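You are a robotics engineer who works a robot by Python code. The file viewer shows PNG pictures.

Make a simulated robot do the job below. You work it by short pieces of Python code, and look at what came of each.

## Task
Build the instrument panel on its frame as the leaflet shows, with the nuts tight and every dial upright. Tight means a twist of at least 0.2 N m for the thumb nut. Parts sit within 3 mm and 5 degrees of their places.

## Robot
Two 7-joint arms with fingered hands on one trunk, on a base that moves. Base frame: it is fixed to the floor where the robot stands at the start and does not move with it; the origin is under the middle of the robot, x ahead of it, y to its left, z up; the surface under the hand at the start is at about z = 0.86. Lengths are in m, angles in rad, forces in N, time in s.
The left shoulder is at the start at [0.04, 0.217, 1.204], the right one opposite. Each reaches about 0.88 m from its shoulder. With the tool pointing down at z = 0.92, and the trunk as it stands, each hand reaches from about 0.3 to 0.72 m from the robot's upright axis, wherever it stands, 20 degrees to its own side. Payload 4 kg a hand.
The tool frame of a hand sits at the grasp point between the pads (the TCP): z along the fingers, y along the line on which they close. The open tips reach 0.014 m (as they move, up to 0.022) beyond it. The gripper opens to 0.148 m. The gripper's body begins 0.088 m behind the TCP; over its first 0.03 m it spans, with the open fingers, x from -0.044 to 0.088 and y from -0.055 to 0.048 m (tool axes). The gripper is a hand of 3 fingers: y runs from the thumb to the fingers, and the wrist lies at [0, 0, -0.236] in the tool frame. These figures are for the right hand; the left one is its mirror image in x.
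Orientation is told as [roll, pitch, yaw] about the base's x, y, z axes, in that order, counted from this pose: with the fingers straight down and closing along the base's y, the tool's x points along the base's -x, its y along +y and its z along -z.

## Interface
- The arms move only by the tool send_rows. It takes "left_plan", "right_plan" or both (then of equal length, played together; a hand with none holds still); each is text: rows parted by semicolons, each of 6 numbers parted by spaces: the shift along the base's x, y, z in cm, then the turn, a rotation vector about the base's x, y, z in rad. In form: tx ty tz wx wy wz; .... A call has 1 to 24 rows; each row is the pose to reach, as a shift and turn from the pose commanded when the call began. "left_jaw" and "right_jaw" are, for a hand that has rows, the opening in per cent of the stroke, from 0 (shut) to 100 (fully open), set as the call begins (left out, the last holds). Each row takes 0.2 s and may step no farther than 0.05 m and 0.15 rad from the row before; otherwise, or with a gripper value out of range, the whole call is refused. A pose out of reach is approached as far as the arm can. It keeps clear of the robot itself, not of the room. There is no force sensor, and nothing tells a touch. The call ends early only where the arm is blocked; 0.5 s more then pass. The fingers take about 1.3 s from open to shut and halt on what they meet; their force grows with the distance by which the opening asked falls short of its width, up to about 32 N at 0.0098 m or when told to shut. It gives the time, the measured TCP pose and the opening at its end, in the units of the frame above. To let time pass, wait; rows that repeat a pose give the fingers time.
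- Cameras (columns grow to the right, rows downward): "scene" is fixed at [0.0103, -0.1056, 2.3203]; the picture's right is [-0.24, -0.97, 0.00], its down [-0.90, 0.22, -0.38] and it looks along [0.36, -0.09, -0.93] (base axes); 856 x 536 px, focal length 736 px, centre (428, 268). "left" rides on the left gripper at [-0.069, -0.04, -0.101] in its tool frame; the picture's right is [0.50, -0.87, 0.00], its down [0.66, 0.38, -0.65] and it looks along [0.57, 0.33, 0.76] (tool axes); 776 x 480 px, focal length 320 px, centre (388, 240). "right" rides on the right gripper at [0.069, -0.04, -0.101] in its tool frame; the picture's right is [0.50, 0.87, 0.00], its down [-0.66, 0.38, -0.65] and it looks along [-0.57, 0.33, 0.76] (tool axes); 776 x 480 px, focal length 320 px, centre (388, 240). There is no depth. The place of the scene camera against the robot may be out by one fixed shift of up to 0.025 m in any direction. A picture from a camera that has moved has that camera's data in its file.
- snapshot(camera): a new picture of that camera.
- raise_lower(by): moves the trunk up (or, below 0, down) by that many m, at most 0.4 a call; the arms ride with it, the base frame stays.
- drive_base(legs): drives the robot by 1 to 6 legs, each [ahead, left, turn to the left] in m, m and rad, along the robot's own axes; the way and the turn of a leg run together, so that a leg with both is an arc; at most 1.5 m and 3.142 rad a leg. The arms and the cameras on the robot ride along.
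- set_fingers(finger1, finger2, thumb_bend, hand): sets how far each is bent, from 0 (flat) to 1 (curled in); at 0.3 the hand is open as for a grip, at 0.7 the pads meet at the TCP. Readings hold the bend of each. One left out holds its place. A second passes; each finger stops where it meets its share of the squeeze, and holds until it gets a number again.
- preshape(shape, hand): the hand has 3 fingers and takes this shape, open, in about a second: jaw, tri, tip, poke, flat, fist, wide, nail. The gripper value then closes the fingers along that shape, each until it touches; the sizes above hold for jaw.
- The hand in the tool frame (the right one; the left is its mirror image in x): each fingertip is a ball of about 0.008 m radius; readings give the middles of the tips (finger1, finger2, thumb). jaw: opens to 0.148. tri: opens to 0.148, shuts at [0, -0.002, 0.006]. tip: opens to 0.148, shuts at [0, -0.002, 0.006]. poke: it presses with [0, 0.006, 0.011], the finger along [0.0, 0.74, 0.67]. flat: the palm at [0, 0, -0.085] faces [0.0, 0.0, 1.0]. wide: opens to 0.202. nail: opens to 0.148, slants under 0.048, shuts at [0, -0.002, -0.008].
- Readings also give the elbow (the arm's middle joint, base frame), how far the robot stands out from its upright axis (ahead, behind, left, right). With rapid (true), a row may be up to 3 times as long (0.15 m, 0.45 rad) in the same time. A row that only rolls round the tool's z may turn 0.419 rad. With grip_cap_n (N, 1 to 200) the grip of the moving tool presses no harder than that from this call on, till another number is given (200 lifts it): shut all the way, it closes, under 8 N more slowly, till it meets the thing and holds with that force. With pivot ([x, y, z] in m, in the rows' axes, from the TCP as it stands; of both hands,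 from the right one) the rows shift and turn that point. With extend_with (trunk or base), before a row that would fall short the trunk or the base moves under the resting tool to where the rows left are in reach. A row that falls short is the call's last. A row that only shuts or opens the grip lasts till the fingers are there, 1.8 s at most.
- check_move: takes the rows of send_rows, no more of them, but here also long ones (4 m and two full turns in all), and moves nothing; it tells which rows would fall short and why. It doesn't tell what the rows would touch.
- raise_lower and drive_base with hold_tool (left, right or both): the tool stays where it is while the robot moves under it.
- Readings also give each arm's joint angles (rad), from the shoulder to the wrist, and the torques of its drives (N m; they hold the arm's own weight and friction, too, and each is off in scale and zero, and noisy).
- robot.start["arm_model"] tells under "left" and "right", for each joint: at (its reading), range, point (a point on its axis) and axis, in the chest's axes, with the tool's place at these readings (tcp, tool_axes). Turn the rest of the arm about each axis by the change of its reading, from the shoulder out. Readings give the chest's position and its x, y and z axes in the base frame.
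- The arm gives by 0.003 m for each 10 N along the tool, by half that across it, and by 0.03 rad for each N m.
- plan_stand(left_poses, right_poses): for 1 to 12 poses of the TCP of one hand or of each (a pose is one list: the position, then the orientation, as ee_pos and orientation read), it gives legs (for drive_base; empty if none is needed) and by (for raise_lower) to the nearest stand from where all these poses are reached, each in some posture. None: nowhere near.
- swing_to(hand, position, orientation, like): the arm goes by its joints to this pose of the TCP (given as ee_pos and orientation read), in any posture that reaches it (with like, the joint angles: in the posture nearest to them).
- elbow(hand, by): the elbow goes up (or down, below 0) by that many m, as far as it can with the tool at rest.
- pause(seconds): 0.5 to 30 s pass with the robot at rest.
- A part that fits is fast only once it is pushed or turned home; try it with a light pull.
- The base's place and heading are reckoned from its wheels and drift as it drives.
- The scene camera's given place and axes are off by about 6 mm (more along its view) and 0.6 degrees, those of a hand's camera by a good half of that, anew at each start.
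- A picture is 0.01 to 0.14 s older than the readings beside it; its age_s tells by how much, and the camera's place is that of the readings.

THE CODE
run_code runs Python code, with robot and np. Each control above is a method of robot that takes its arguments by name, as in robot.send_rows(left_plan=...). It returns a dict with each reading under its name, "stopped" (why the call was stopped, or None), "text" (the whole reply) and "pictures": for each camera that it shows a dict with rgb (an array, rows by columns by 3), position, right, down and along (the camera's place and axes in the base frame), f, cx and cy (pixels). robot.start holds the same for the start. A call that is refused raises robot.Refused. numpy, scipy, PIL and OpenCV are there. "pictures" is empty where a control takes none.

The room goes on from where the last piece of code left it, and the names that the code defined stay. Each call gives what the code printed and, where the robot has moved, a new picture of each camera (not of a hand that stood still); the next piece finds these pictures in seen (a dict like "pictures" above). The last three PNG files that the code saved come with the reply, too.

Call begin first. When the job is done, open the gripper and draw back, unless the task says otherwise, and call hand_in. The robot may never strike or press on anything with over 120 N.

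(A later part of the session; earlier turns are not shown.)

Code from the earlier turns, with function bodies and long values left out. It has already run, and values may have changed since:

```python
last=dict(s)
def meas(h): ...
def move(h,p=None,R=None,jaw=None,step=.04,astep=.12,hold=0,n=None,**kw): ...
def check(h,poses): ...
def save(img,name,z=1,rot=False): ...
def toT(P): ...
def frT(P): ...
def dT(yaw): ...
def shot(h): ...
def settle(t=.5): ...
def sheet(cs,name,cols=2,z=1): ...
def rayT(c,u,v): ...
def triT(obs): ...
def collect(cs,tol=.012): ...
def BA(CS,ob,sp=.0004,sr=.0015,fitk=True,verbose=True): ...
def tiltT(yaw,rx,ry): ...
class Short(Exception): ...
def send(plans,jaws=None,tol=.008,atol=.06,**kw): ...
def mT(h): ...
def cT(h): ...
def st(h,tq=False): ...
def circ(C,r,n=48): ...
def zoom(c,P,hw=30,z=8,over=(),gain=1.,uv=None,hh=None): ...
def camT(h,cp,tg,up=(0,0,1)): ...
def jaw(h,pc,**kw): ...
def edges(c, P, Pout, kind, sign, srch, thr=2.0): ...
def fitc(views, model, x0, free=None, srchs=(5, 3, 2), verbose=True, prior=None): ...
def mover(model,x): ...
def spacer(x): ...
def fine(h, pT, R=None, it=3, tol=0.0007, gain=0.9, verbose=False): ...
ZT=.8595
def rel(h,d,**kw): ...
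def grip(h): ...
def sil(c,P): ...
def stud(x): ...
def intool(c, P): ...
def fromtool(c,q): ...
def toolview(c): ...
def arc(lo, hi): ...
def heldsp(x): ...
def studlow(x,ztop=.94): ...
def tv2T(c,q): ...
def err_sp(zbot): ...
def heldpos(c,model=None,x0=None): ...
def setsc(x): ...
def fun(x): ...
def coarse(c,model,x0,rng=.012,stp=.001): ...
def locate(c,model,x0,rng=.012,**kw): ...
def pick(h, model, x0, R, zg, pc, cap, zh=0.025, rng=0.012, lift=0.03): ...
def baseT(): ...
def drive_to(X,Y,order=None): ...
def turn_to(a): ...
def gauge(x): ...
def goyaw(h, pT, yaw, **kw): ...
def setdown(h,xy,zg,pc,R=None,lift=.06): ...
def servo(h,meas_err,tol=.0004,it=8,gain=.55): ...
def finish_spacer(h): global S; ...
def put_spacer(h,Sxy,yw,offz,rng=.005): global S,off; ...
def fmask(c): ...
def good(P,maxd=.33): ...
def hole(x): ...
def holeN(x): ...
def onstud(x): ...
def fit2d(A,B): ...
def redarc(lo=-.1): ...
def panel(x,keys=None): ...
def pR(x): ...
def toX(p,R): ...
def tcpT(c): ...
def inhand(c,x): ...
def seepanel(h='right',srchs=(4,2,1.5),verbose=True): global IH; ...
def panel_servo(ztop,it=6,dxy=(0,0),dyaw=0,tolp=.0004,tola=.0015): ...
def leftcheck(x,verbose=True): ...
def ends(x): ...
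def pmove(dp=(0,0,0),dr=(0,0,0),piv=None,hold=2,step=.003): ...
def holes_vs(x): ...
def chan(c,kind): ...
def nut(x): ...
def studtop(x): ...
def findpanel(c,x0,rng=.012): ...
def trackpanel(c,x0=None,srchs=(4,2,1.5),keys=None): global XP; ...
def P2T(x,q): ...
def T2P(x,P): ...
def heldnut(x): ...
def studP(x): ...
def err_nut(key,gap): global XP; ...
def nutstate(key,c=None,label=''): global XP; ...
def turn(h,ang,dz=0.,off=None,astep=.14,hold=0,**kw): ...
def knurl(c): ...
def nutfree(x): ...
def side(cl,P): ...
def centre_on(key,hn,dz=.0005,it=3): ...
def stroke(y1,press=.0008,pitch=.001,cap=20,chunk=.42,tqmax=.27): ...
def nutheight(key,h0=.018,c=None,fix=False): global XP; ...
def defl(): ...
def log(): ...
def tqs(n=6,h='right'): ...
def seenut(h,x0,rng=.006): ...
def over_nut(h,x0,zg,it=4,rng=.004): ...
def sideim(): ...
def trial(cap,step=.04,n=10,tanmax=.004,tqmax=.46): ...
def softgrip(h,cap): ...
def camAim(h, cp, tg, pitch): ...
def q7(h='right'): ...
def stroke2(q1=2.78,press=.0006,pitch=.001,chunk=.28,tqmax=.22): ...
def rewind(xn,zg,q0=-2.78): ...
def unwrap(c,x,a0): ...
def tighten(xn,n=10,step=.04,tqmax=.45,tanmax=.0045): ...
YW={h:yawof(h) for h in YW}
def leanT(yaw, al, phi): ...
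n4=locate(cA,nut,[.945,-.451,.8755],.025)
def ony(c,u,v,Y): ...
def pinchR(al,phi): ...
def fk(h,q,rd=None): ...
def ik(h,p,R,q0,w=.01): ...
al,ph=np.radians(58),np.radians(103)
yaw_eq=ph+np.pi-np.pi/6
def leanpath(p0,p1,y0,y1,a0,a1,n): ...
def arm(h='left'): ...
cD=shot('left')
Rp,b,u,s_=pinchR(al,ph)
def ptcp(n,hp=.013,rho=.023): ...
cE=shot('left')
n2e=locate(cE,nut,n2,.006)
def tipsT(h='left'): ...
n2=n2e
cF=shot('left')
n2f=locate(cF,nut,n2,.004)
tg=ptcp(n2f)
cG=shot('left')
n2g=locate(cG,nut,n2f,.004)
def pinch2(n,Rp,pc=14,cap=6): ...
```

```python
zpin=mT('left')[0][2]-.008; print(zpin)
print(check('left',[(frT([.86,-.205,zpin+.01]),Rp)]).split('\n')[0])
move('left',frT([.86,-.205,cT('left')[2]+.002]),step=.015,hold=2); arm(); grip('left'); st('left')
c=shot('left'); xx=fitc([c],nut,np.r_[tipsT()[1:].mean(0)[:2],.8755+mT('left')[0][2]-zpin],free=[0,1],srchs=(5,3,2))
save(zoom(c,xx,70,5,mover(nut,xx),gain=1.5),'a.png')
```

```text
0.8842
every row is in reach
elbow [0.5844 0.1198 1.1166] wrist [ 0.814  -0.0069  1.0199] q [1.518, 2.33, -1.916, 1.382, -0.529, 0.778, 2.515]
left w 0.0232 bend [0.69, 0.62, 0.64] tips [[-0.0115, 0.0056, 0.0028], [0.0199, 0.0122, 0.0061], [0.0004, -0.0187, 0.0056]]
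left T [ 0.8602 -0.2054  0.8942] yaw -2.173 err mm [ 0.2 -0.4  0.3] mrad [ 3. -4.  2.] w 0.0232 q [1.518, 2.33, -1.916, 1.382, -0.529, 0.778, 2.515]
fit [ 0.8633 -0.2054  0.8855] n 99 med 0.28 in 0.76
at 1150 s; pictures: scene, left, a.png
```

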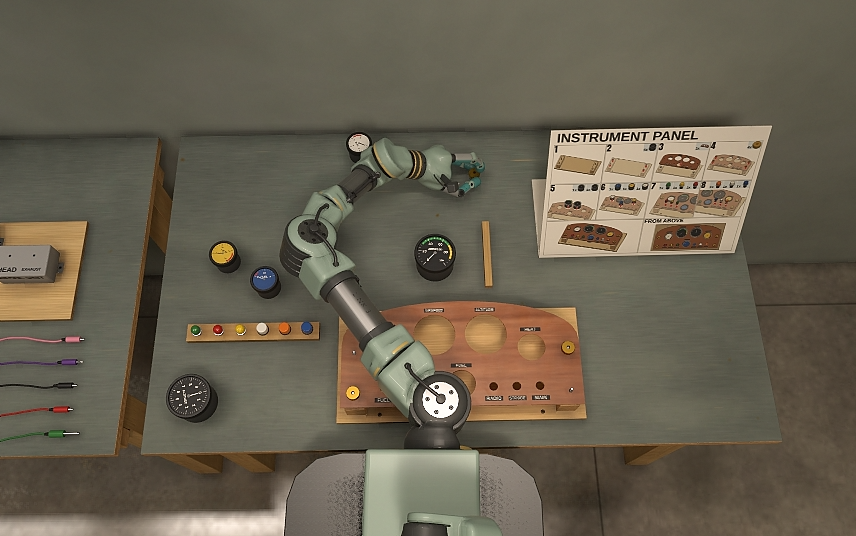

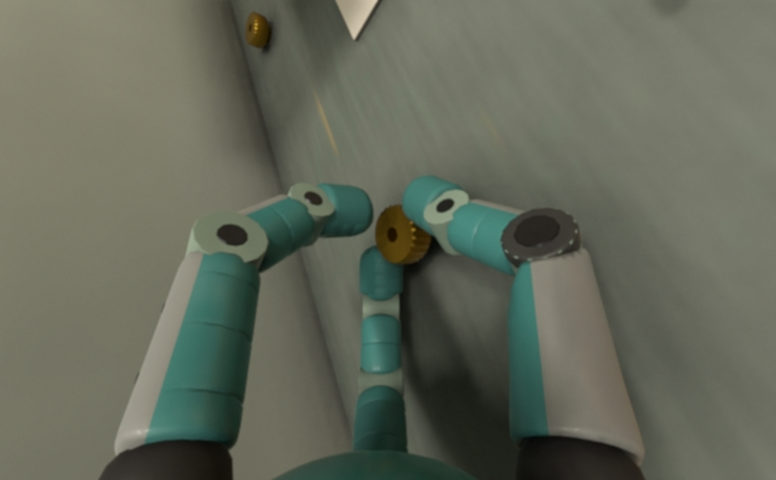

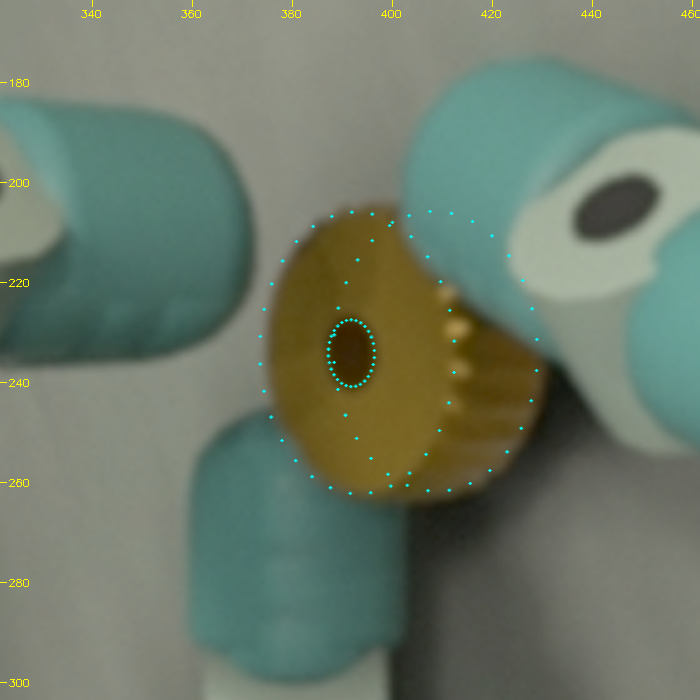

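```python
def unpinch(zpin):
    rel('left',[0,0,zpin-.0003-mT('left')[0][2]],step=.003,hold=2); print(tipsT()); ims=[shot('left')]
    jaw('left',19); ims.append(shot('left')); jaw('left',24); rel('left',[0,0,.002]); jaw('left',30); ims.append(shot('left'))
    rel('left',[0,0,.02],step=.007,hold=1); ims.append(shot('left'))
    sheet([zoom(c,None,70,3,uv=(400,220),gain=1.5) for c in ims],'a.png',4); return ims[2]
c=unpinch(zpin); n2=locate(c,nut,np.r_[xx[:2],.8755],.005)
rel('left',[0,0,.05],step=.02)
back=leanpath(cT('left'),[.85,-.205,.97],yaw_eq,3.2,al,al,11)+leanpath([.85,-.205,.97],[.855,-.205,.95],3.2,2.618,al,0,12)
print(check('left',back).split('\n')[0])
```

```text
[[ 0.8616 -0.2157  0.895 ]
 [ 0.8803 -0.2012  0.8731]
 [ 0.8448 -0.2097  0.8744]]
fit [ 0.8632 -0.2056  0.8755] n 112 med 0.21 in 0.90
every row is in reach
at 1156 s; pictures: scene, left, a.png
```

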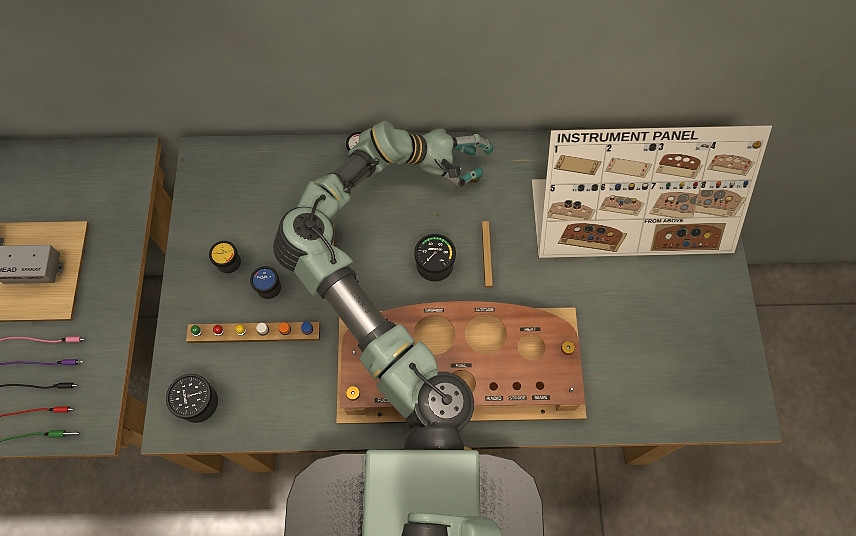

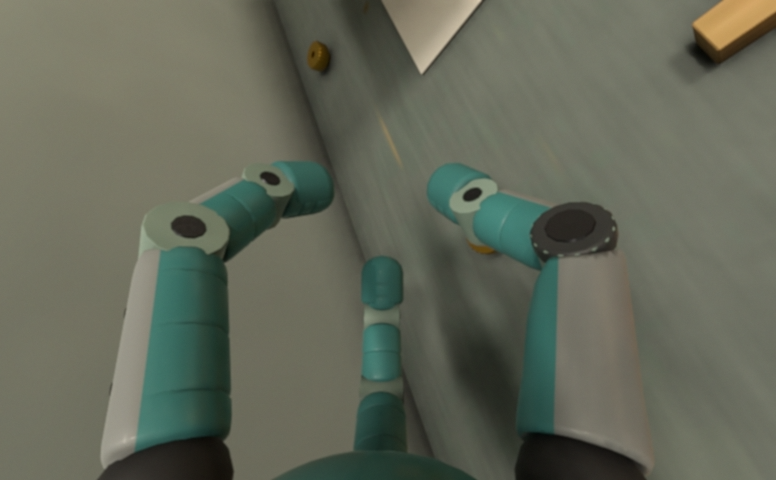

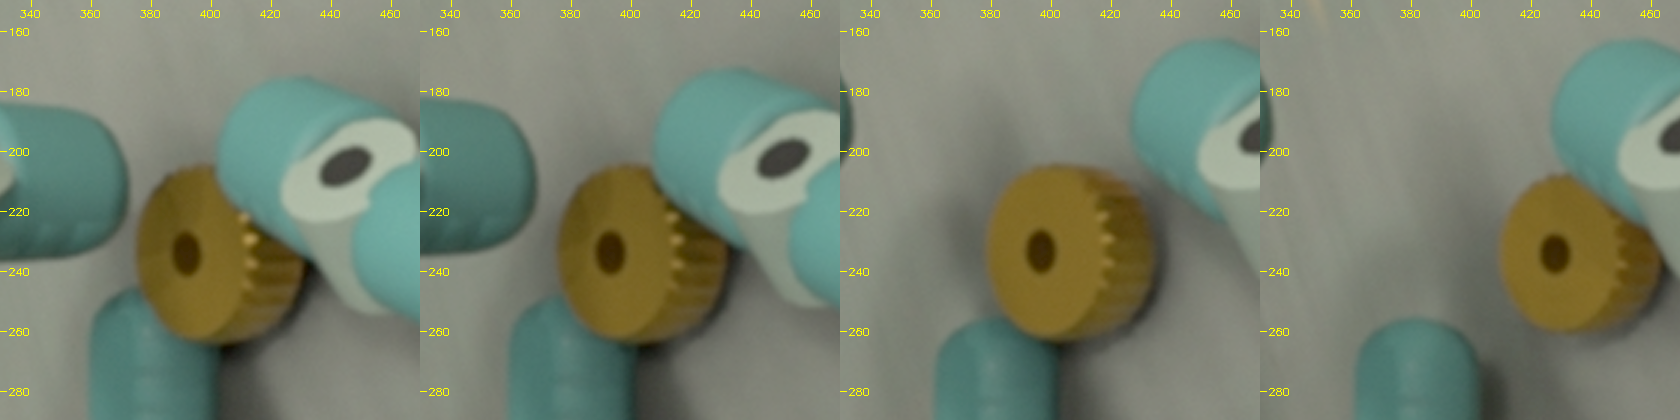

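```python
send({'left':back[:11]}); arm(); send({'left':back[11:]+[back[-1]]}); arm(); YW['left']=2.618
x,c0,c1,c2=pick('left',nut,n2,dT(2.618),.8762,29,7,zh=.025,rng=.008,lift=.03)
jaw('left',0,grip_cap_n=10)
print(check('left',[(frT([.78,-.225,.935]),dT(2.5)),(frT([.585,-.29,.935]),dT(2.1)),(frT([.585,-.36,.93]),dT(2.1)),(frT([.585,-.36,.876]),dT(2.1))]))
```

```text
elbow [0.5669 0.1411 1.1186] wrist [ 0.8039 -0.0053  1.0959] q [1.513, 2.41, -1.625, 1.482, -0.909, 0.92, 1.642]
elbow [ 0.6267 -0.0503  1.2521] wrist [ 0.8537 -0.2002  1.1884] q [0.482, 2.093, -1.152, 1.162, -1.318, 1.508, 1.272]
fit [ 0.8612 -0.2056  0.8755] n 112 med 0.28 in 0.79
fit [ 0.8619 -0.2059  0.8755] n 111 med 0.15 in 0.88
fine [-0.3336  0.1628 -0.5   ]
left w 0.0242 bend [0.64, 0.64, 0.64] tips [[-0.0157, 0.0101, 0.0054], [0.0167, 0.0099, 0.0053], [-0.0006, -0.0179, 0.0049]]
left w 0.0242 bend [0.64, 0.64, 0.64] tips [[-0.0157, 0.0101, 0.0054], [0.0167, 0.0099, 0.0053], [-0.0006, -0.0179, 0.0049]]
every row is in reach
left fingertips at the last pose, as now bent (base frame): [[0.476, -0.471, 0.872], [0.486, -0.502, 0.872], [0.506, -0.478, 0.872]]
at 1169 s; pictures: scene, left, pick.png
```

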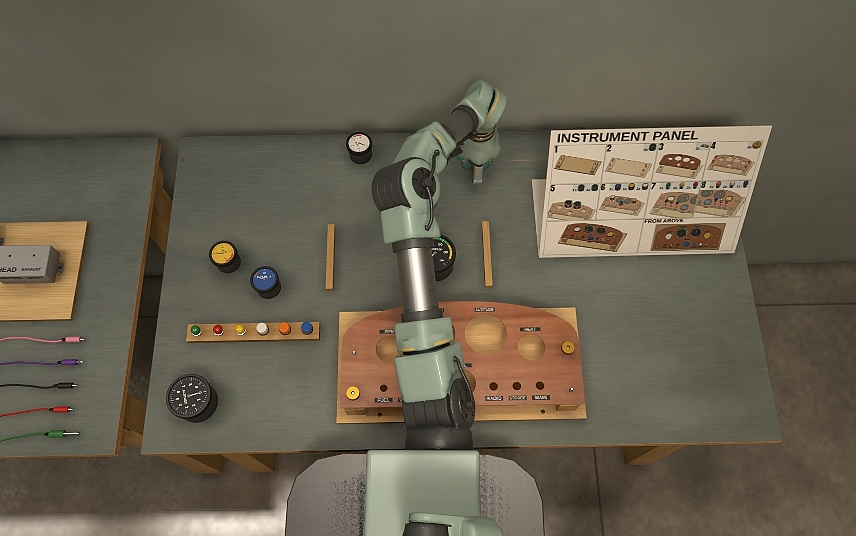

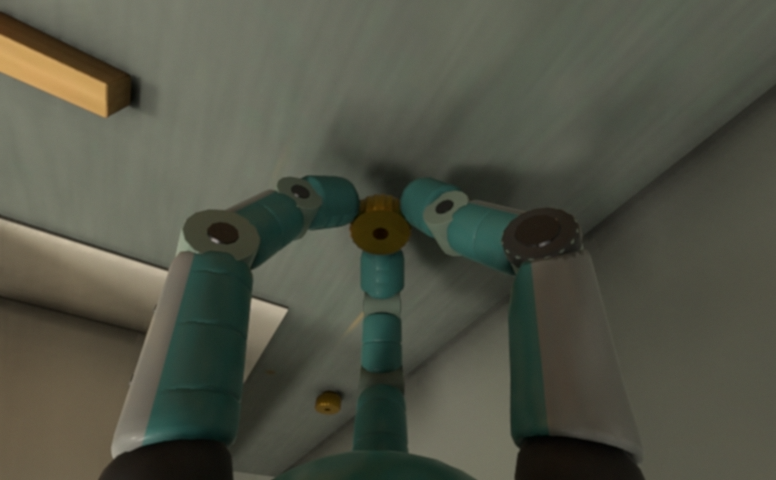

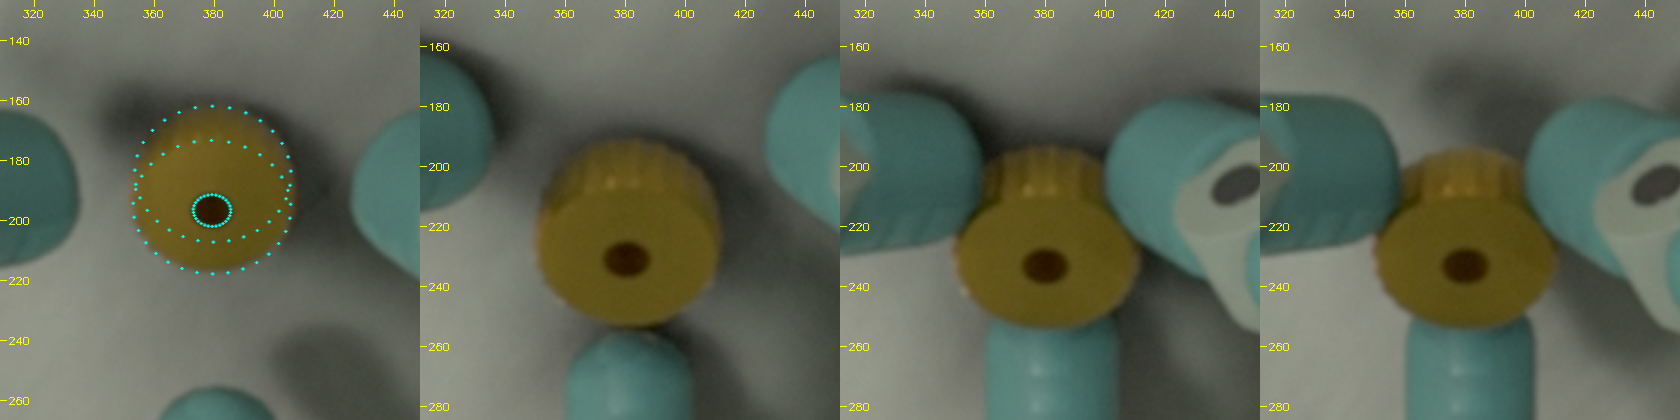

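```python
goyaw('left',[.78,-.19,.97],2.5,step=.03); goyaw('left',[.60,-.25,.97],2.1,step=.03); arm(); goyaw('left',[.585,-.36,.94],2.1,step=.03,hold=1); arm()
setdown('left',(.585,-.36),.8762,29,dT(2.1),lift=.09)
goyaw('left',[.60,-.25,.98],2.1,step=.04); goyaw('left',[.76,-.15,1.01],2.6,step=.04,jaw=30); arm()
path=leanpath(cT('left'),[.86,-.25,.97],2.6,3.2,0,al,12)+leanpath([.86,-.25,.97],[.87,-.26,.96],3.2,yaw_eq,al,al,12)
print(check('left',path).split('\n')[0])
```

```text
elbow [0.5618 0.0043 1.3319] wrist [ 0.5991 -0.2443  1.2099] q [0.546, 2.398, -0.908, 2.215, -1.412, 1.241, 1.714]
elbow [ 0.6073 -0.1016  1.2982] wrist [ 0.5828 -0.3542  1.1811] q [0.194, 2.157, -0.511, 2.07, -1.503, 1.276, 1.951]
left T [ 0.585  -0.3607  0.8775] yaw 2.100 err mm [ 0.  -0.7  1.3] mrad [-3.  1. -0.] w 0.0234 q [0.117, 2.046, -0.565, 2.093, -1.637, 1.15, 2.089] tq [4.66, 16.66, 4.38, 0.02, -0.12, 0.43, 0.01]
elbow [0.5592 0.0346 1.3191] wrist [ 0.7614 -0.1451  1.2487] q [0.639, 2.426, -1.211, 1.63, -1.325, 1.473, 1.415]
every row is in reach
at 1184 s; pictures: scene, left, down.png
```

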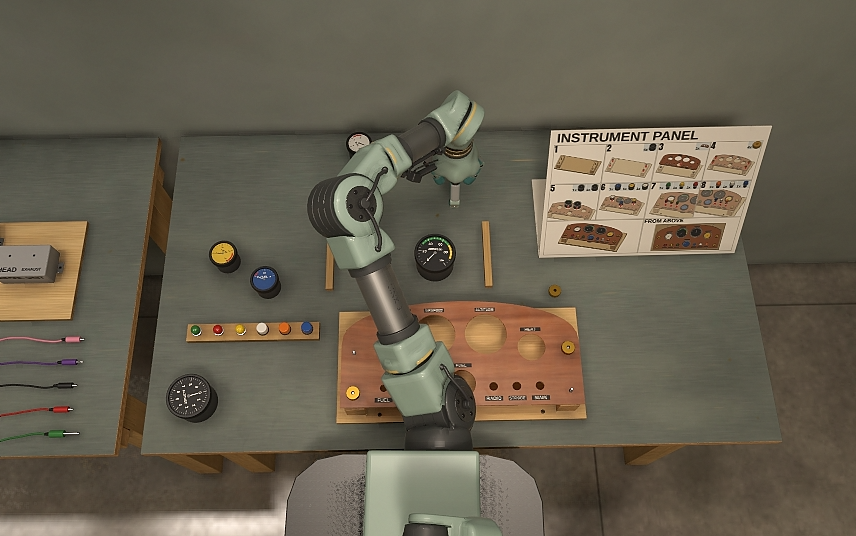

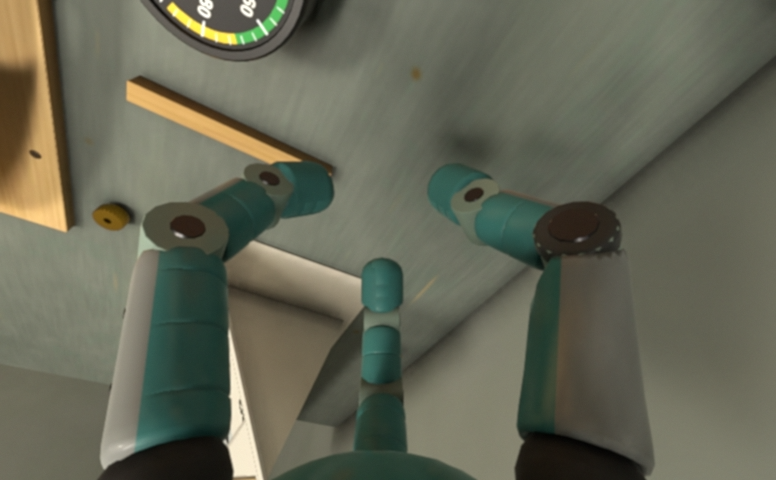

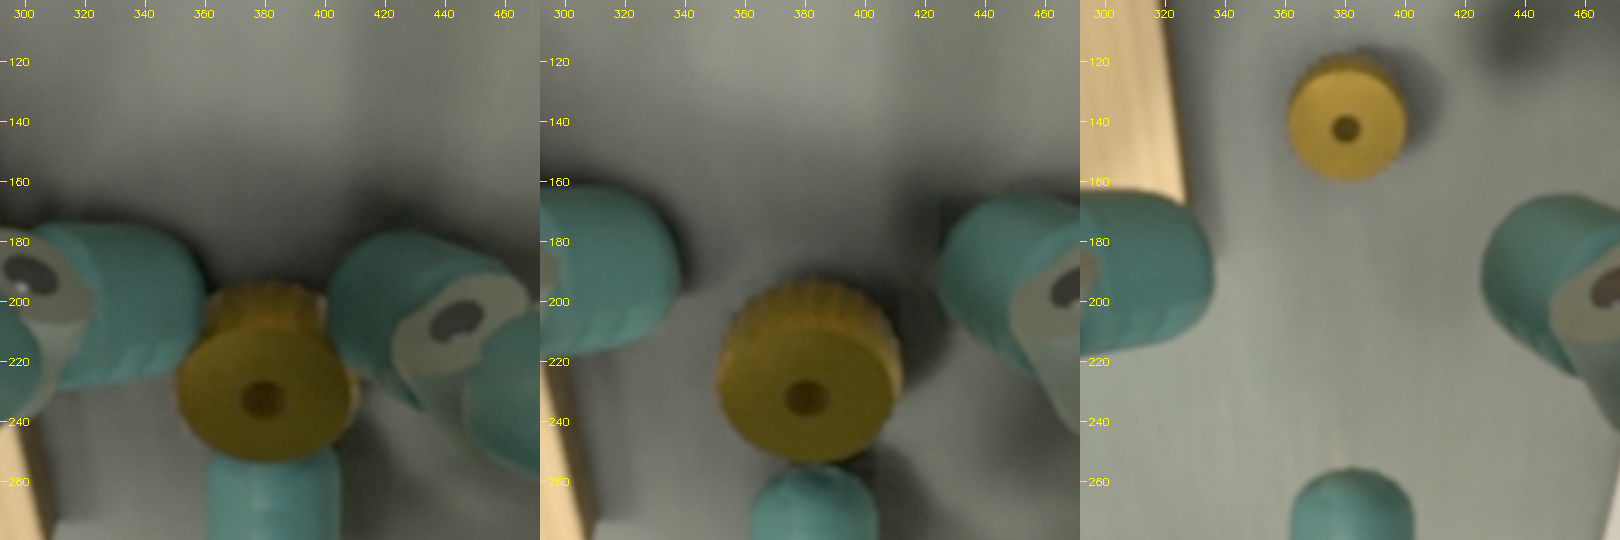

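```python
send({'left':path[:12]}); send({'left':path[12:]}); YW['left']=yaw_eq
move('left',frT([.915,-.36,.915]),Rp,step=.02,hold=2); arm(); st('left')
cH=shot('left'); n4=locate(cH,nut,n4,.008); tg=ptcp(n4); print('tg',tg)
def clear(tg,Rp,q0):
    q,e=ik('left',frT(tg),Rp,np.array(q0),w=.003); P=np.array([toT(p) for p in fk('left',q)[2]])
    RTt=np.array([toT(Rp[:,i]) for i in range(3)]).T
    L=tg+RTt@[-.069,-.04,-.101]; rr,dd,aa=[RTt@np.array(v) for v in([.5,-.87,0],[.66,.38,-.65],[.57,.33,.76])]
    box=np.array([L+i*.018*rr+j*.015*dd+k*aa for i in(-1,0,1) for j in(-1,0,1) for k in(.003,-.016,-.035)])
    G=np.array([[X,-.4222,z] for z in np.arange(.86,1.07,.003) for X in np.arange(.665+.6*(z-.86),.8486-.278*(z-.8615)+1e-6,.003)])
    E=np.array([[.665+.6*(z-.86),-.338,z] for z in np.arange(.86,1.118,.003)])
    fa=np.array([P[3]+(P[5]-P[3])*t for t in np.linspace(0,1,40)]); hd=np.array([P[5]+(tg-P[5])*t for t in np.linspace(0,.65,20)])
    D=lambda A,B:np.linalg.norm(A[:,None]-B[None],axis=2).min()
    print('ik %.4f'%e,np.round(q,2),'elbow',P[3],'cam-gusset %.3f cam-edge %.3f fore-edge %.3f hand-edge %.3f hand-gusset %.3f'%(D(box,G),D(box,E),D(fa,E),D(hd,E),D(hd,G)))
for d in ([0,0,0],[0,0,.02],[0,.02,.015]):
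    clear(tg+d,Rp,last['left_joint angles'])
print(check('left',[(frT(tg+[0,0,.02]),Rp),(frT(tg),Rp)]).split('\n')[0])
wl=[np.array([[X,Y,ZT] for Y in np.arange(-.7,-.25,.01)]) for X in(.985,.995)]
save(zoom(cH,None,150,4,wl+mover(nut,n4),uv=(350,150),gain=1.6),'a.png')
```

```text
elbow [ 0.6495 -0.0094  1.12  ] wrist [ 0.871  -0.1613  1.0428] q [1.377, 1.941, -1.775, 1.103, -0.478, 0.726, 2.686]
left T [ 0.9152 -0.3619  0.9155] yaw -2.174 err mm [ 0.2 -1.9  0.5] mrad [ 3. -1. -3.] w 0.0453 q [1.377, 1.941, -1.775, 1.103, -0.478, 0.726, 2.686]
fit [ 0.9405 -0.4522  0.8755] n 110 med 0.38 in 0.86
tg [ 0.9407 -0.4534  0.8853]
ik 0.0000 [ 1.32  1.6  -1.89  0.69 -0.21  0.81  2.53] elbow [ 0.6615 -0.1301  1.092 ] cam-gusset 0.020 cam-edge 0.088 fore-edge 0.127 hand-edge 0.144 hand-gusset 0.099
ik 0.0000 [ 1.37  1.63 -1.82  0.72 -0.4   0.81  2.65] elbow [ 0.6622 -0.1206  1.0971] cam-gusset 0.022 cam-edge 0.079 fore-edge 0.124 hand-edge 0.135 hand-gusset 0.104
ik 0.0000 [ 1.39  1.67 -1.87  0.77 -0.36  0.8   2.61] elbow [ 0.6625 -0.1036  1.0989] cam-gusset 0.038 cam-edge 0.073 fore-edge 0.142 hand-edge 0.146 hand-gusset 0.112
every row is in reach
at 1192 s; pictures: scene, left, a.png
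```

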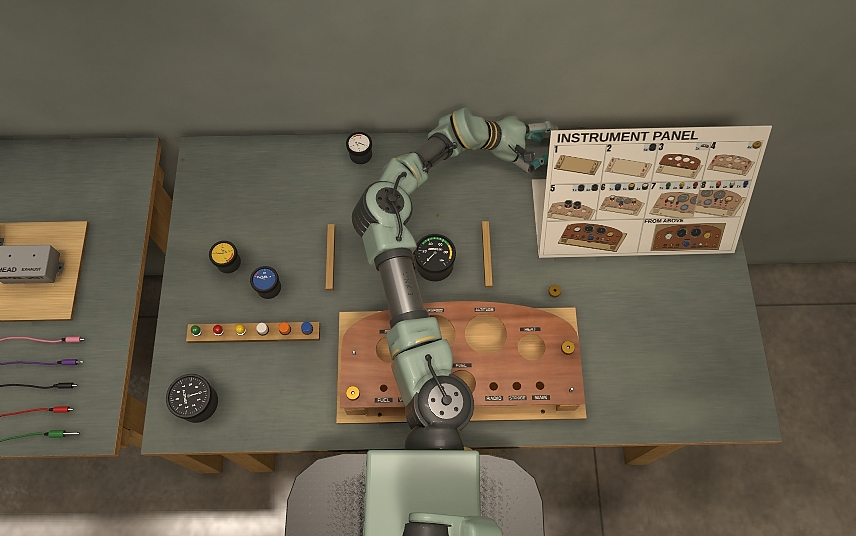

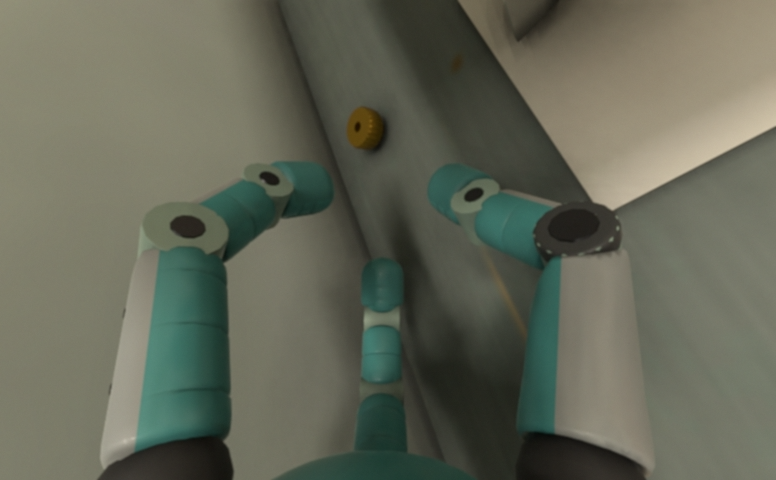

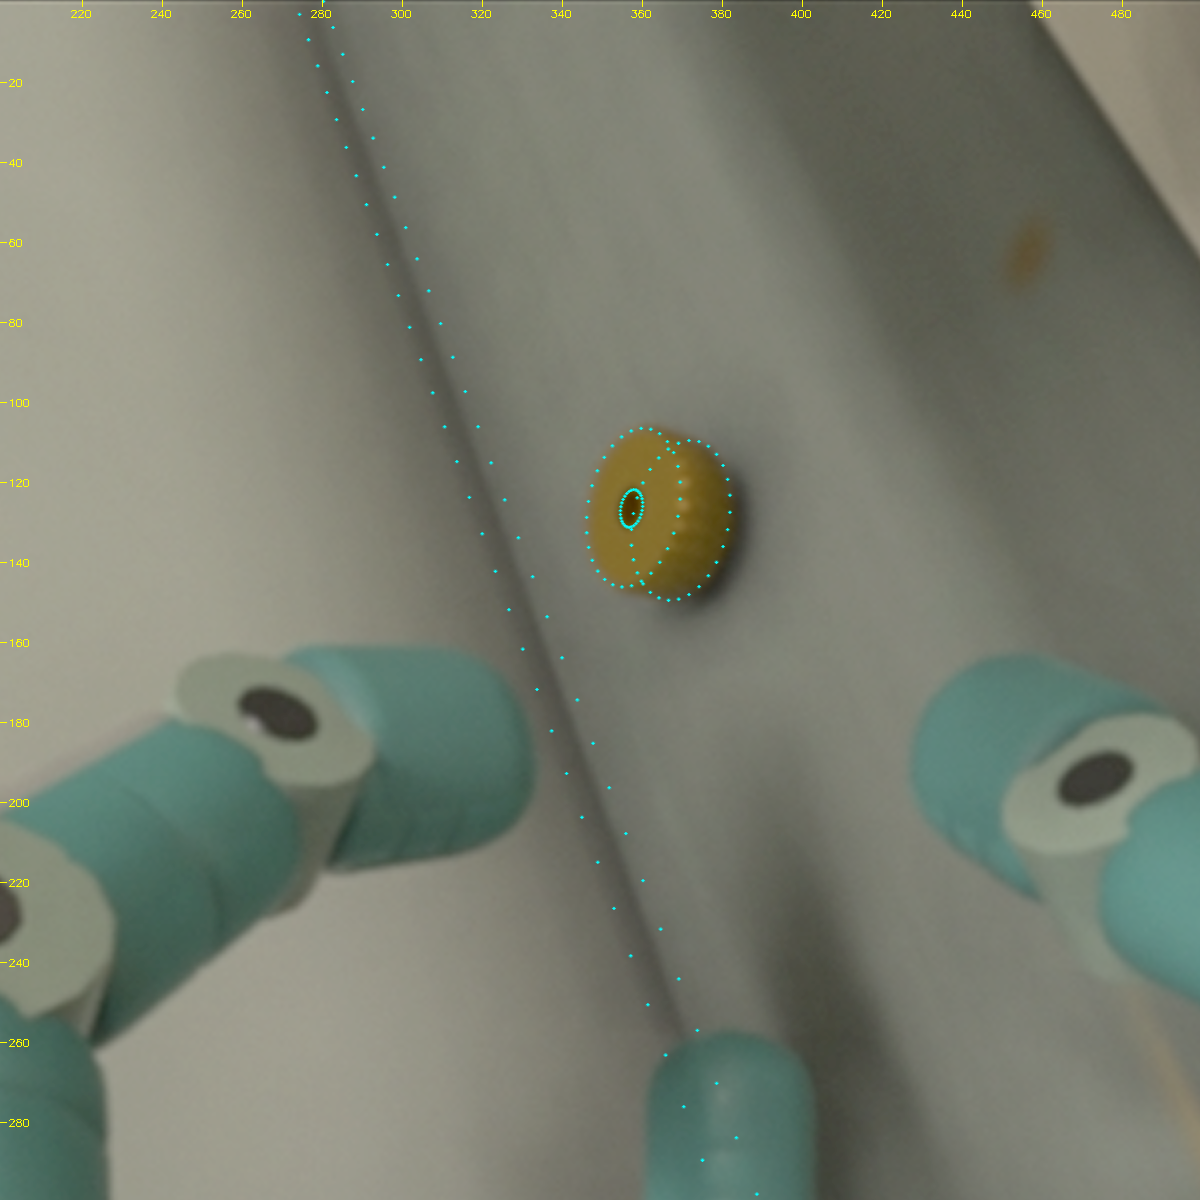

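```python
p_,R_=mT('left')[0],np.array([toT(meas('left')[1][:,i]) for i in range(3)]).T
J=[]
for uv,hw_ in(((474,194),.0095),((575,225),.011)):
    o,d=rayT(cH,*uv); o=R_.T@(o-p_); d=R_.T@d; j=o+d*(-hw_-o[0])/d[0]; print(j); J.append((-j[1],j[2]))
for phd in(103,106,109):
  for ald in (58,61):
    Rq,b_,u_,s2=pinchR(np.radians(ald),np.radians(phd)); t_=np.array([n4[0],n4[1],ZT+.013])+.0115*u_+.0057*b_
    f2=-.5*u_-.866*s2; lat=np.cross(f2,b_)
    xs=[(t_+r*f2-z*b_)[0]+rr*np.hypot(f2[0],b_[0])+hw_*abs(lat[0]) for (r,z),rr,hw_ in zip(J,(.008,.010),(.0095,.011))]
    zs=[(t_+r*f2-z*b_)[2]-rr*np.hypot(f2[2],b_[2])-hw_*abs(lat[2])-ZT for (r,z),rr,hw_ in zip(J,(.008,.010),(.0095,.011))]
    print(phd,ald,np.round(xs,4),np.round(zs,4)); clear(t_,Rq,last['left_joint angles'])
```

```text
[-0.0095 -0.0398 -0.0162]
[-0.011  -0.0577 -0.0451]
103 58 [0.9809 0.992 ] [0.0051 0.0103]
ik 0.0000 [ 1.32  1.6  -1.89  0.69 -0.21  0.81  2.53] elbow [ 0.6615 -0.1301  1.092 ] cam-gusset 0.020 cam-edge 0.088 fore-edge 0.127 hand-edge 0.144 hand-gusset 0.099
103 61 [0.9808 0.9918] [0.0039 0.0076]
ik 0.0000 [ 1.31  1.6  -1.95  0.71 -0.03  0.79  2.41] elbow [ 0.6617 -0.1268  1.0911] cam-gusset 0.022 cam-edge 0.087 fore-edge 0.133 hand-edge 0.150 hand-gusset 0.099
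106 58 [0.9793 0.9887] [0.0051 0.0103]
ik 0.0000 [ 1.36  1.63 -1.89  0.79 -0.27  0.68  2.65] elbow [ 0.6623 -0.1169  1.0958] cam-gusset 0.014 cam-edge 0.088 fore-edge 0.124 hand-edge 0.135 hand-gusset 0.096
106 61 [0.9792 0.9885] [0.0039 0.0076]
ik 0.0000 [ 1.41  1.64 -1.98  0.81 -0.08  0.66  2.51] elbow [ 0.6623 -0.1128  1.0942] cam-gusset 0.016 cam-edge 0.086 fore-edge 0.131 hand-edge 0.142 hand-gusset 0.095
109 58 [0.9777 0.9854] [0.0051 0.0103]
ik 0.0000 [ 1.37  1.66 -1.86  0.88 -0.33  0.56  2.77] elbow [ 0.6625 -0.1069  1.0985] cam-gusset 0.007 cam-edge 0.088 fore-edge 0.119 hand-edge 0.127 hand-gusset 0.092
109 61 [0.9776 0.9851] [0.0039 0.0076]
ik 0.0000 [ 1.45  1.68 -1.97  0.9  -0.15  0.53  2.62] elbow [ 0.6624 -0.1019  1.0955] cam-gusset 0.010 cam-edge 0.086 fore-edge 0.126 hand-edge 0.133 hand-gusset 0.091
at 1192 s; pictures: none, as the robot has not moved
```

```python
al4,ph4=np.radians(60),np.radians(105)
Rp,b,u,s_=pinchR(al4,ph4); tg=ptcp(n4)+[-.0015,.001,0]
clear(tg,Rp,last['left_joint angles'])
move('left',frT(tg+[-.012,.04,.02]),Rp,jaw=27,step=.012,hold=2); fine('left',tg+[-.012,.04,.02],Rp,it=2); arm()
c=shot('left'); n4=locate(c,nut,n4,.004); tg=ptcp(n4)+[-.0015,.001,0]; tq0=np.array(last['left_joint torques'])
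for d in([-.005,.02,.014],[-.001,.008,.012],[0,0,.010]):
    rel('left',tg+d-mT('left')[0],step=.006,hold=2); st('left'); print(np.round(np.array(last['left_joint torques'])-tq0,2),last['left_fingertips'])
c=shot('left'); n4=locate(c,nut,n4,.004); print(tipsT())
save(zoom(c,None,100,4,mover(nut,n4),uv=(400,220),gain=1.5),'a.png')
```

```text
ik 0.0000 [ 1.39  1.64 -1.95  0.79 -0.14  0.69  2.53] elbow [ 0.6623 -0.115   1.0945] cam-gusset 0.017 cam-edge 0.085 fore-edge 0.131 hand-edge 0.142 hand-gusset 0.095
elbow [ 0.6588 -0.053   1.1062] wrist [ 0.8746 -0.2106  1.0244] q [1.431, 1.815, -1.847, 1.009, -0.377, 0.644, 2.683]
fit [ 0.9413 -0.4517  0.8755] n 111 med 0.29 in 0.86
left T [ 0.9355 -0.43    0.8993] yaw -2.170 err mm [0.3 0.5 0.1] mrad [ 0. -1. -4.] w 0.0396 q [1.452, 1.744, -1.888, 0.902, -0.337, 0.682, 2.642]
[ 1.25  0.54 -0.48 -0.21  0.04  0.03  0.01] [[-0.0235, 0.0137, 0.0054], [0.0241, 0.0132, 0.0058], [0.0003, -0.0279, 0.0052]]
left T [ 0.9378 -0.444   0.8961] yaw -2.168 err mm [-0.9 -0.  -1.1] mrad [ 0. -1. -2.] w 0.0396 q [1.459, 1.695, -1.922, 0.843, -0.297, 0.696, 2.618]
[ 1.71 -0.78 -0.8  -1.47  0.17  0.08 -0.02] [[-0.0235, 0.0137, 0.0054], [0.0241, 0.0132, 0.0058], [0.0003, -0.0279, 0.0052]]
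left T [ 0.9404 -0.4516  0.8973] yaw -2.166 err mm [-0.6 -0.2  0.9] mrad [ 4. -3.  0.] w 0.0396 q [1.457, 1.663, -1.932, 0.796, -0.281, 0.717, 2.608]
[ 2.14 -0.66 -0.81 -1.23  0.02  0.19 -0.05] [[-0.0235, 0.0137, 0.0054], [0.0241, 0.0132, 0.0058], [0.0003, -0.0279, 0.0052]]
fit [ 0.9392 -0.4504  0.8755] n 104 med 0.24 in 0.93
[[ 0.9452 -0.4693  0.9181]
 [ 0.9625 -0.4435  0.882 ]
 [ 0.9165 -0.4553  0.8824]]
at 1198 s; pictures: scene, left, a.png
```

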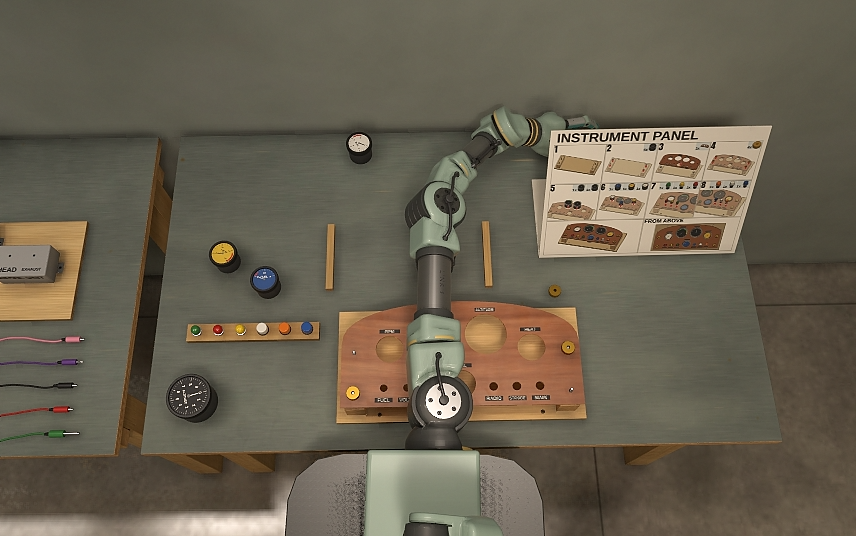

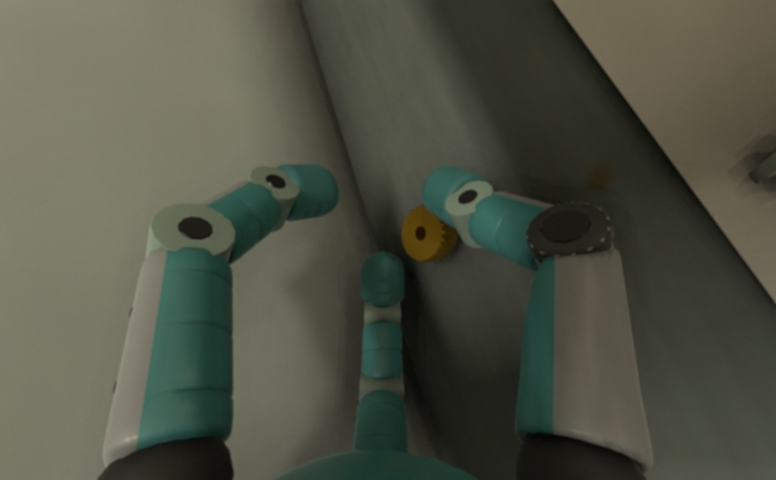

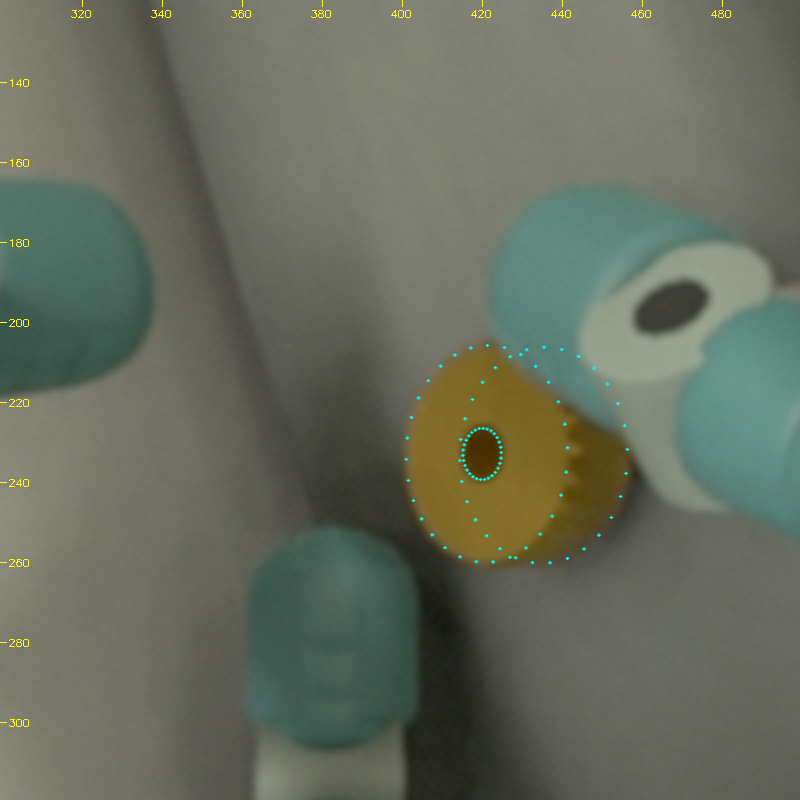

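```python
rel('left',[-.0005,0,-.009],step=.003,hold=2); print(tipsT(),last['left_fingertips'])
c=shot('left'); n4=locate(c,nut,n4,.003)
pinch2(n4,Rp); zpin=mT('left')[0][2]-.008; print(zpin)
```

```text
[[ 0.9462 -0.4701  0.9087]
 [ 0.9635 -0.4444  0.8725]
 [ 0.9175 -0.4561  0.873 ]] [[-0.0235, 0.0137, 0.0054], [0.0241, 0.0132, 0.0058], [0.0003, -0.0279, 0.0052]]
fit [ 0.9401 -0.4506  0.8755] n 112 med 0.18 in 0.88
mid [ 0.9401 -0.4514  0.8769] e [-0.0002  0.0014 -0.0062]
[[ 0.9448 -0.4664  0.9   ]
 [ 0.9606 -0.4457  0.8691]
 [ 0.9209 -0.4554  0.8699]]
left w 0.0264 bend [0.66, 0.63, 0.62] tips [[-0.0143, 0.0086, 0.0032], [0.0185, 0.0105, 0.0056], [0.0003, -0.0222, 0.006]]
[[ 0.9436 -0.4615  0.8947]
 [ 0.958  -0.4456  0.8697]
 [ 0.9218 -0.4552  0.8691]]
left w 0.0266 bend [0.68, 0.63, 0.62] tips [[-0.0121, 0.0075, 0.0026], [0.0173, 0.0098, 0.0054], [0.0003, -0.0217, 0.0064]]
0.8805
at 1205 s; pictures: scene, left, a.png
```

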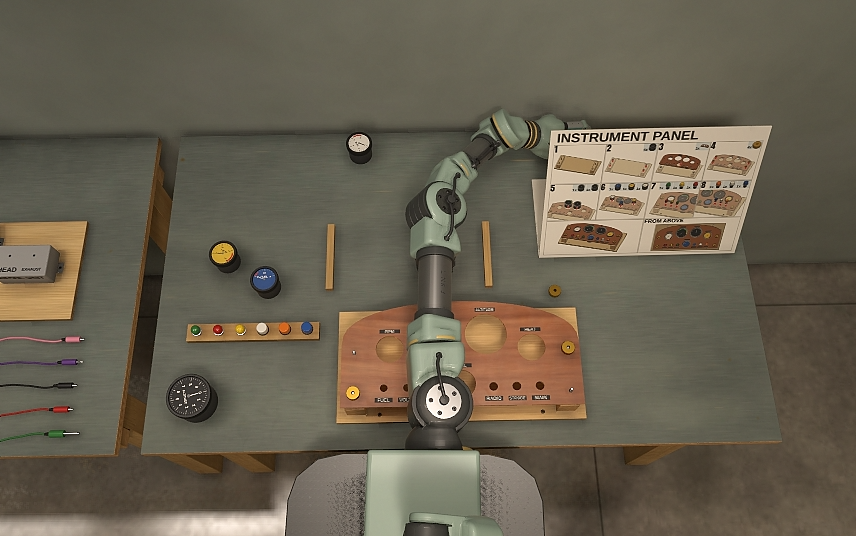

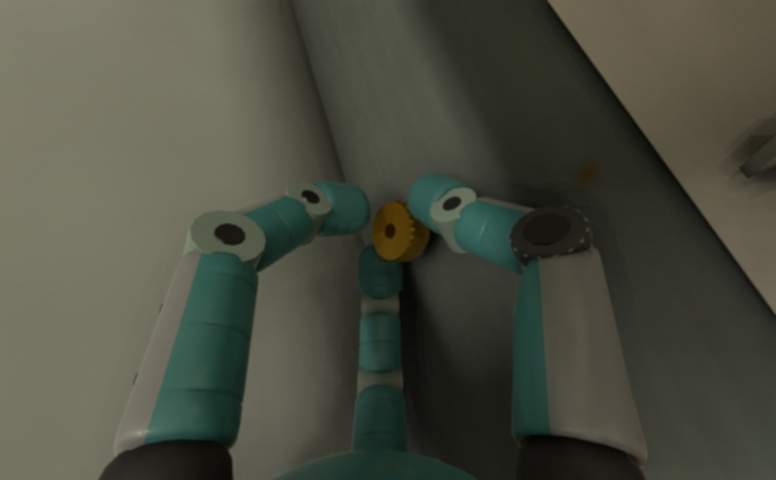

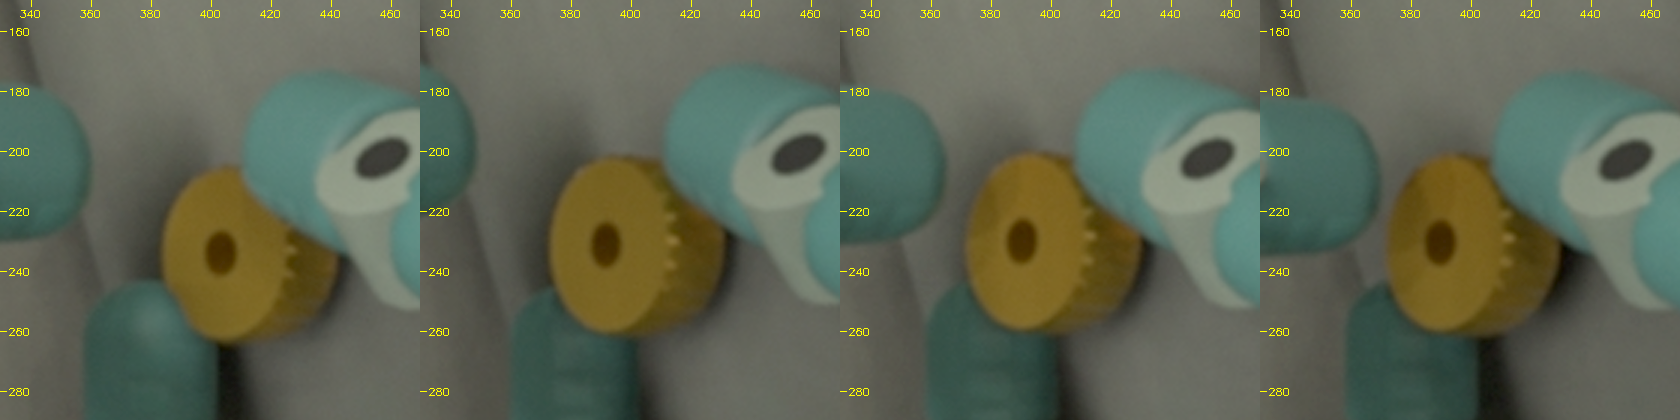

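```python
rel('left',[-.008,.05,.003],step=.01,hold=1); grip('left'); c=shot('left'); arm()
move('left',frT([.905,-.32,cT('left')[2]]),step=.015); move('left',frT([.86,-.21,cT('left')[2]]),step=.015,hold=2); arm(); grip('left'); st('left')
c=shot('left'); xx=locate(c,nut,np.r_[tipsT()[1:].mean(0)[:2],.8755+mT('left')[0][2]-.882],.005)
xx3=fitc([c],nut,xx,free=[0,1,2],srchs=(3,2)); print(tipsT())
save(zoom(c,xx,70,5,mover(nut,xx),gain=1.5),'a.png')
```

```text
left w 0.0266 bend [0.69, 0.64, 0.63] tips [[-0.0104, 0.0074, 0.002], [0.0169, 0.0108, 0.005], [0.0003, -0.0217, 0.0064]]
elbow [ 0.6585 -0.0523  1.101 ] wrist [ 0.88   -0.198   1.0125] q [1.415, 1.813, -1.885, 0.972, -0.276, 0.675, 2.583]
elbow [0.5843 0.1181 1.1256] wrist [ 0.8069 -0.0081  1.0131] q [1.396, 2.33, -1.909, 1.433, -0.276, 0.703, 2.405]
left w 0.0266 bend [0.69, 0.63, 0.63] tips [[-0.0104, 0.0074, 0.002], [0.0183, 0.0096, 0.0058], [0.0003, -0.0217, 0.0064]]
left T [ 0.86   -0.2106  0.8949] yaw -2.167 err mm [ 0.  -0.6  2.7] mrad [ 2. -2. -1.] w 0.0266 q [1.396, 2.33, -1.909, 1.433, -0.276, 0.703, 2.405]
fit [ 0.8607 -0.2112  0.8884] n 100 med 0.28 in 0.73
fit [ 0.8622 -0.212   0.8868] n 100 med 0.34 in 0.92
[[ 0.8633 -0.2181  0.9049]
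 [ 0.8768 -0.2057  0.8824]
 [ 0.842  -0.2154  0.8821]]
at 1211 s; pictures: scene, left, a.png
```

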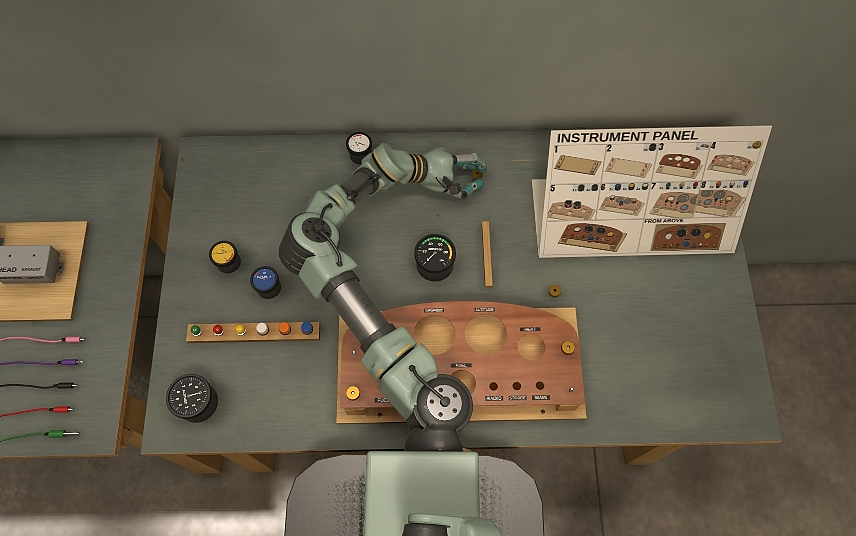

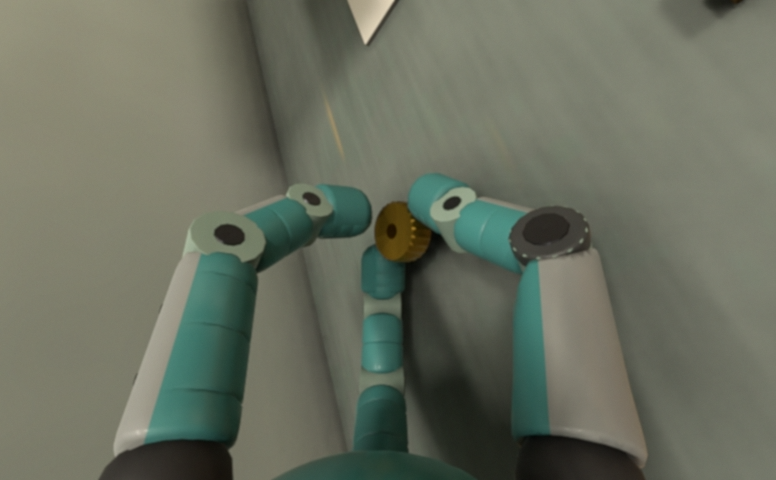

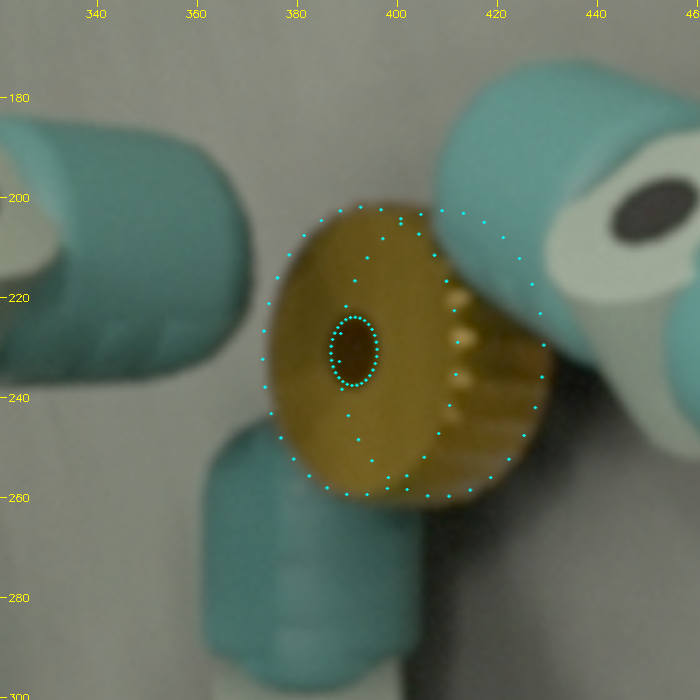

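```python
c=unpinch(.8833); n4=locate(c,nut,np.r_[xx[:2],.8755],.005); assert fitc.info[2]>.6
rel('left',[0,0,.05],step=.02); move('left',R=pinchR(al,ph)[0])
back=leanpath(cT('left'),[.85,-.205,.97],yaw_eq,3.2,al,al,11)+leanpath([.85,-.205,.97],[.855,-.21,.95],3.2,2.618,al,0,12)
send({'left':back[:11]}); send({'left':back[11:]+[back[-1]]}); arm(); YW['left']=2.618
x,c0,c1,c2=pick('left',nut,n4,dT(2.618),.8762,29,7,zh=.025,rng=.008,lift=.03)
jaw('left',0,grip_cap_n=10)
```

```text
[[ 0.8645 -0.2184  0.8914]
 [ 0.8796 -0.2054  0.8684]
 [ 0.8435 -0.2155  0.8695]]
fit [ 0.8612 -0.2113  0.8755] n 111 med 0.21 in 0.84
elbow [ 0.6229 -0.0679  1.2583] wrist [ 0.855  -0.2064  1.1872] q [0.349, 2.119, -1.138, 1.145, -1.176, 1.463, 1.234]
fit [ 0.8615 -0.2116  0.8755] n 112 med 0.33 in 0.80
fit [ 0.8611 -0.2106  0.8755] n 112 med 0.17 in 0.92
fine [ 0.0348 -0.2904 -0.7   ]
left w 0.0214 bend [0.64, 0.64, 0.64] tips [[-0.0169, 0.0098, 0.0063], [0.0162, 0.0085, 0.0066], [0.0001, -0.0173, 0.0061]]
left w 0.0217 bend [0.64, 0.64, 0.65] tips [[-0.0169, 0.0098, 0.0063], [0.0171, 0.0094, 0.0055], [0.0001, -0.0173, 0.0061]]
at 1233 s; pictures: scene, left, a.png, pick.png
```

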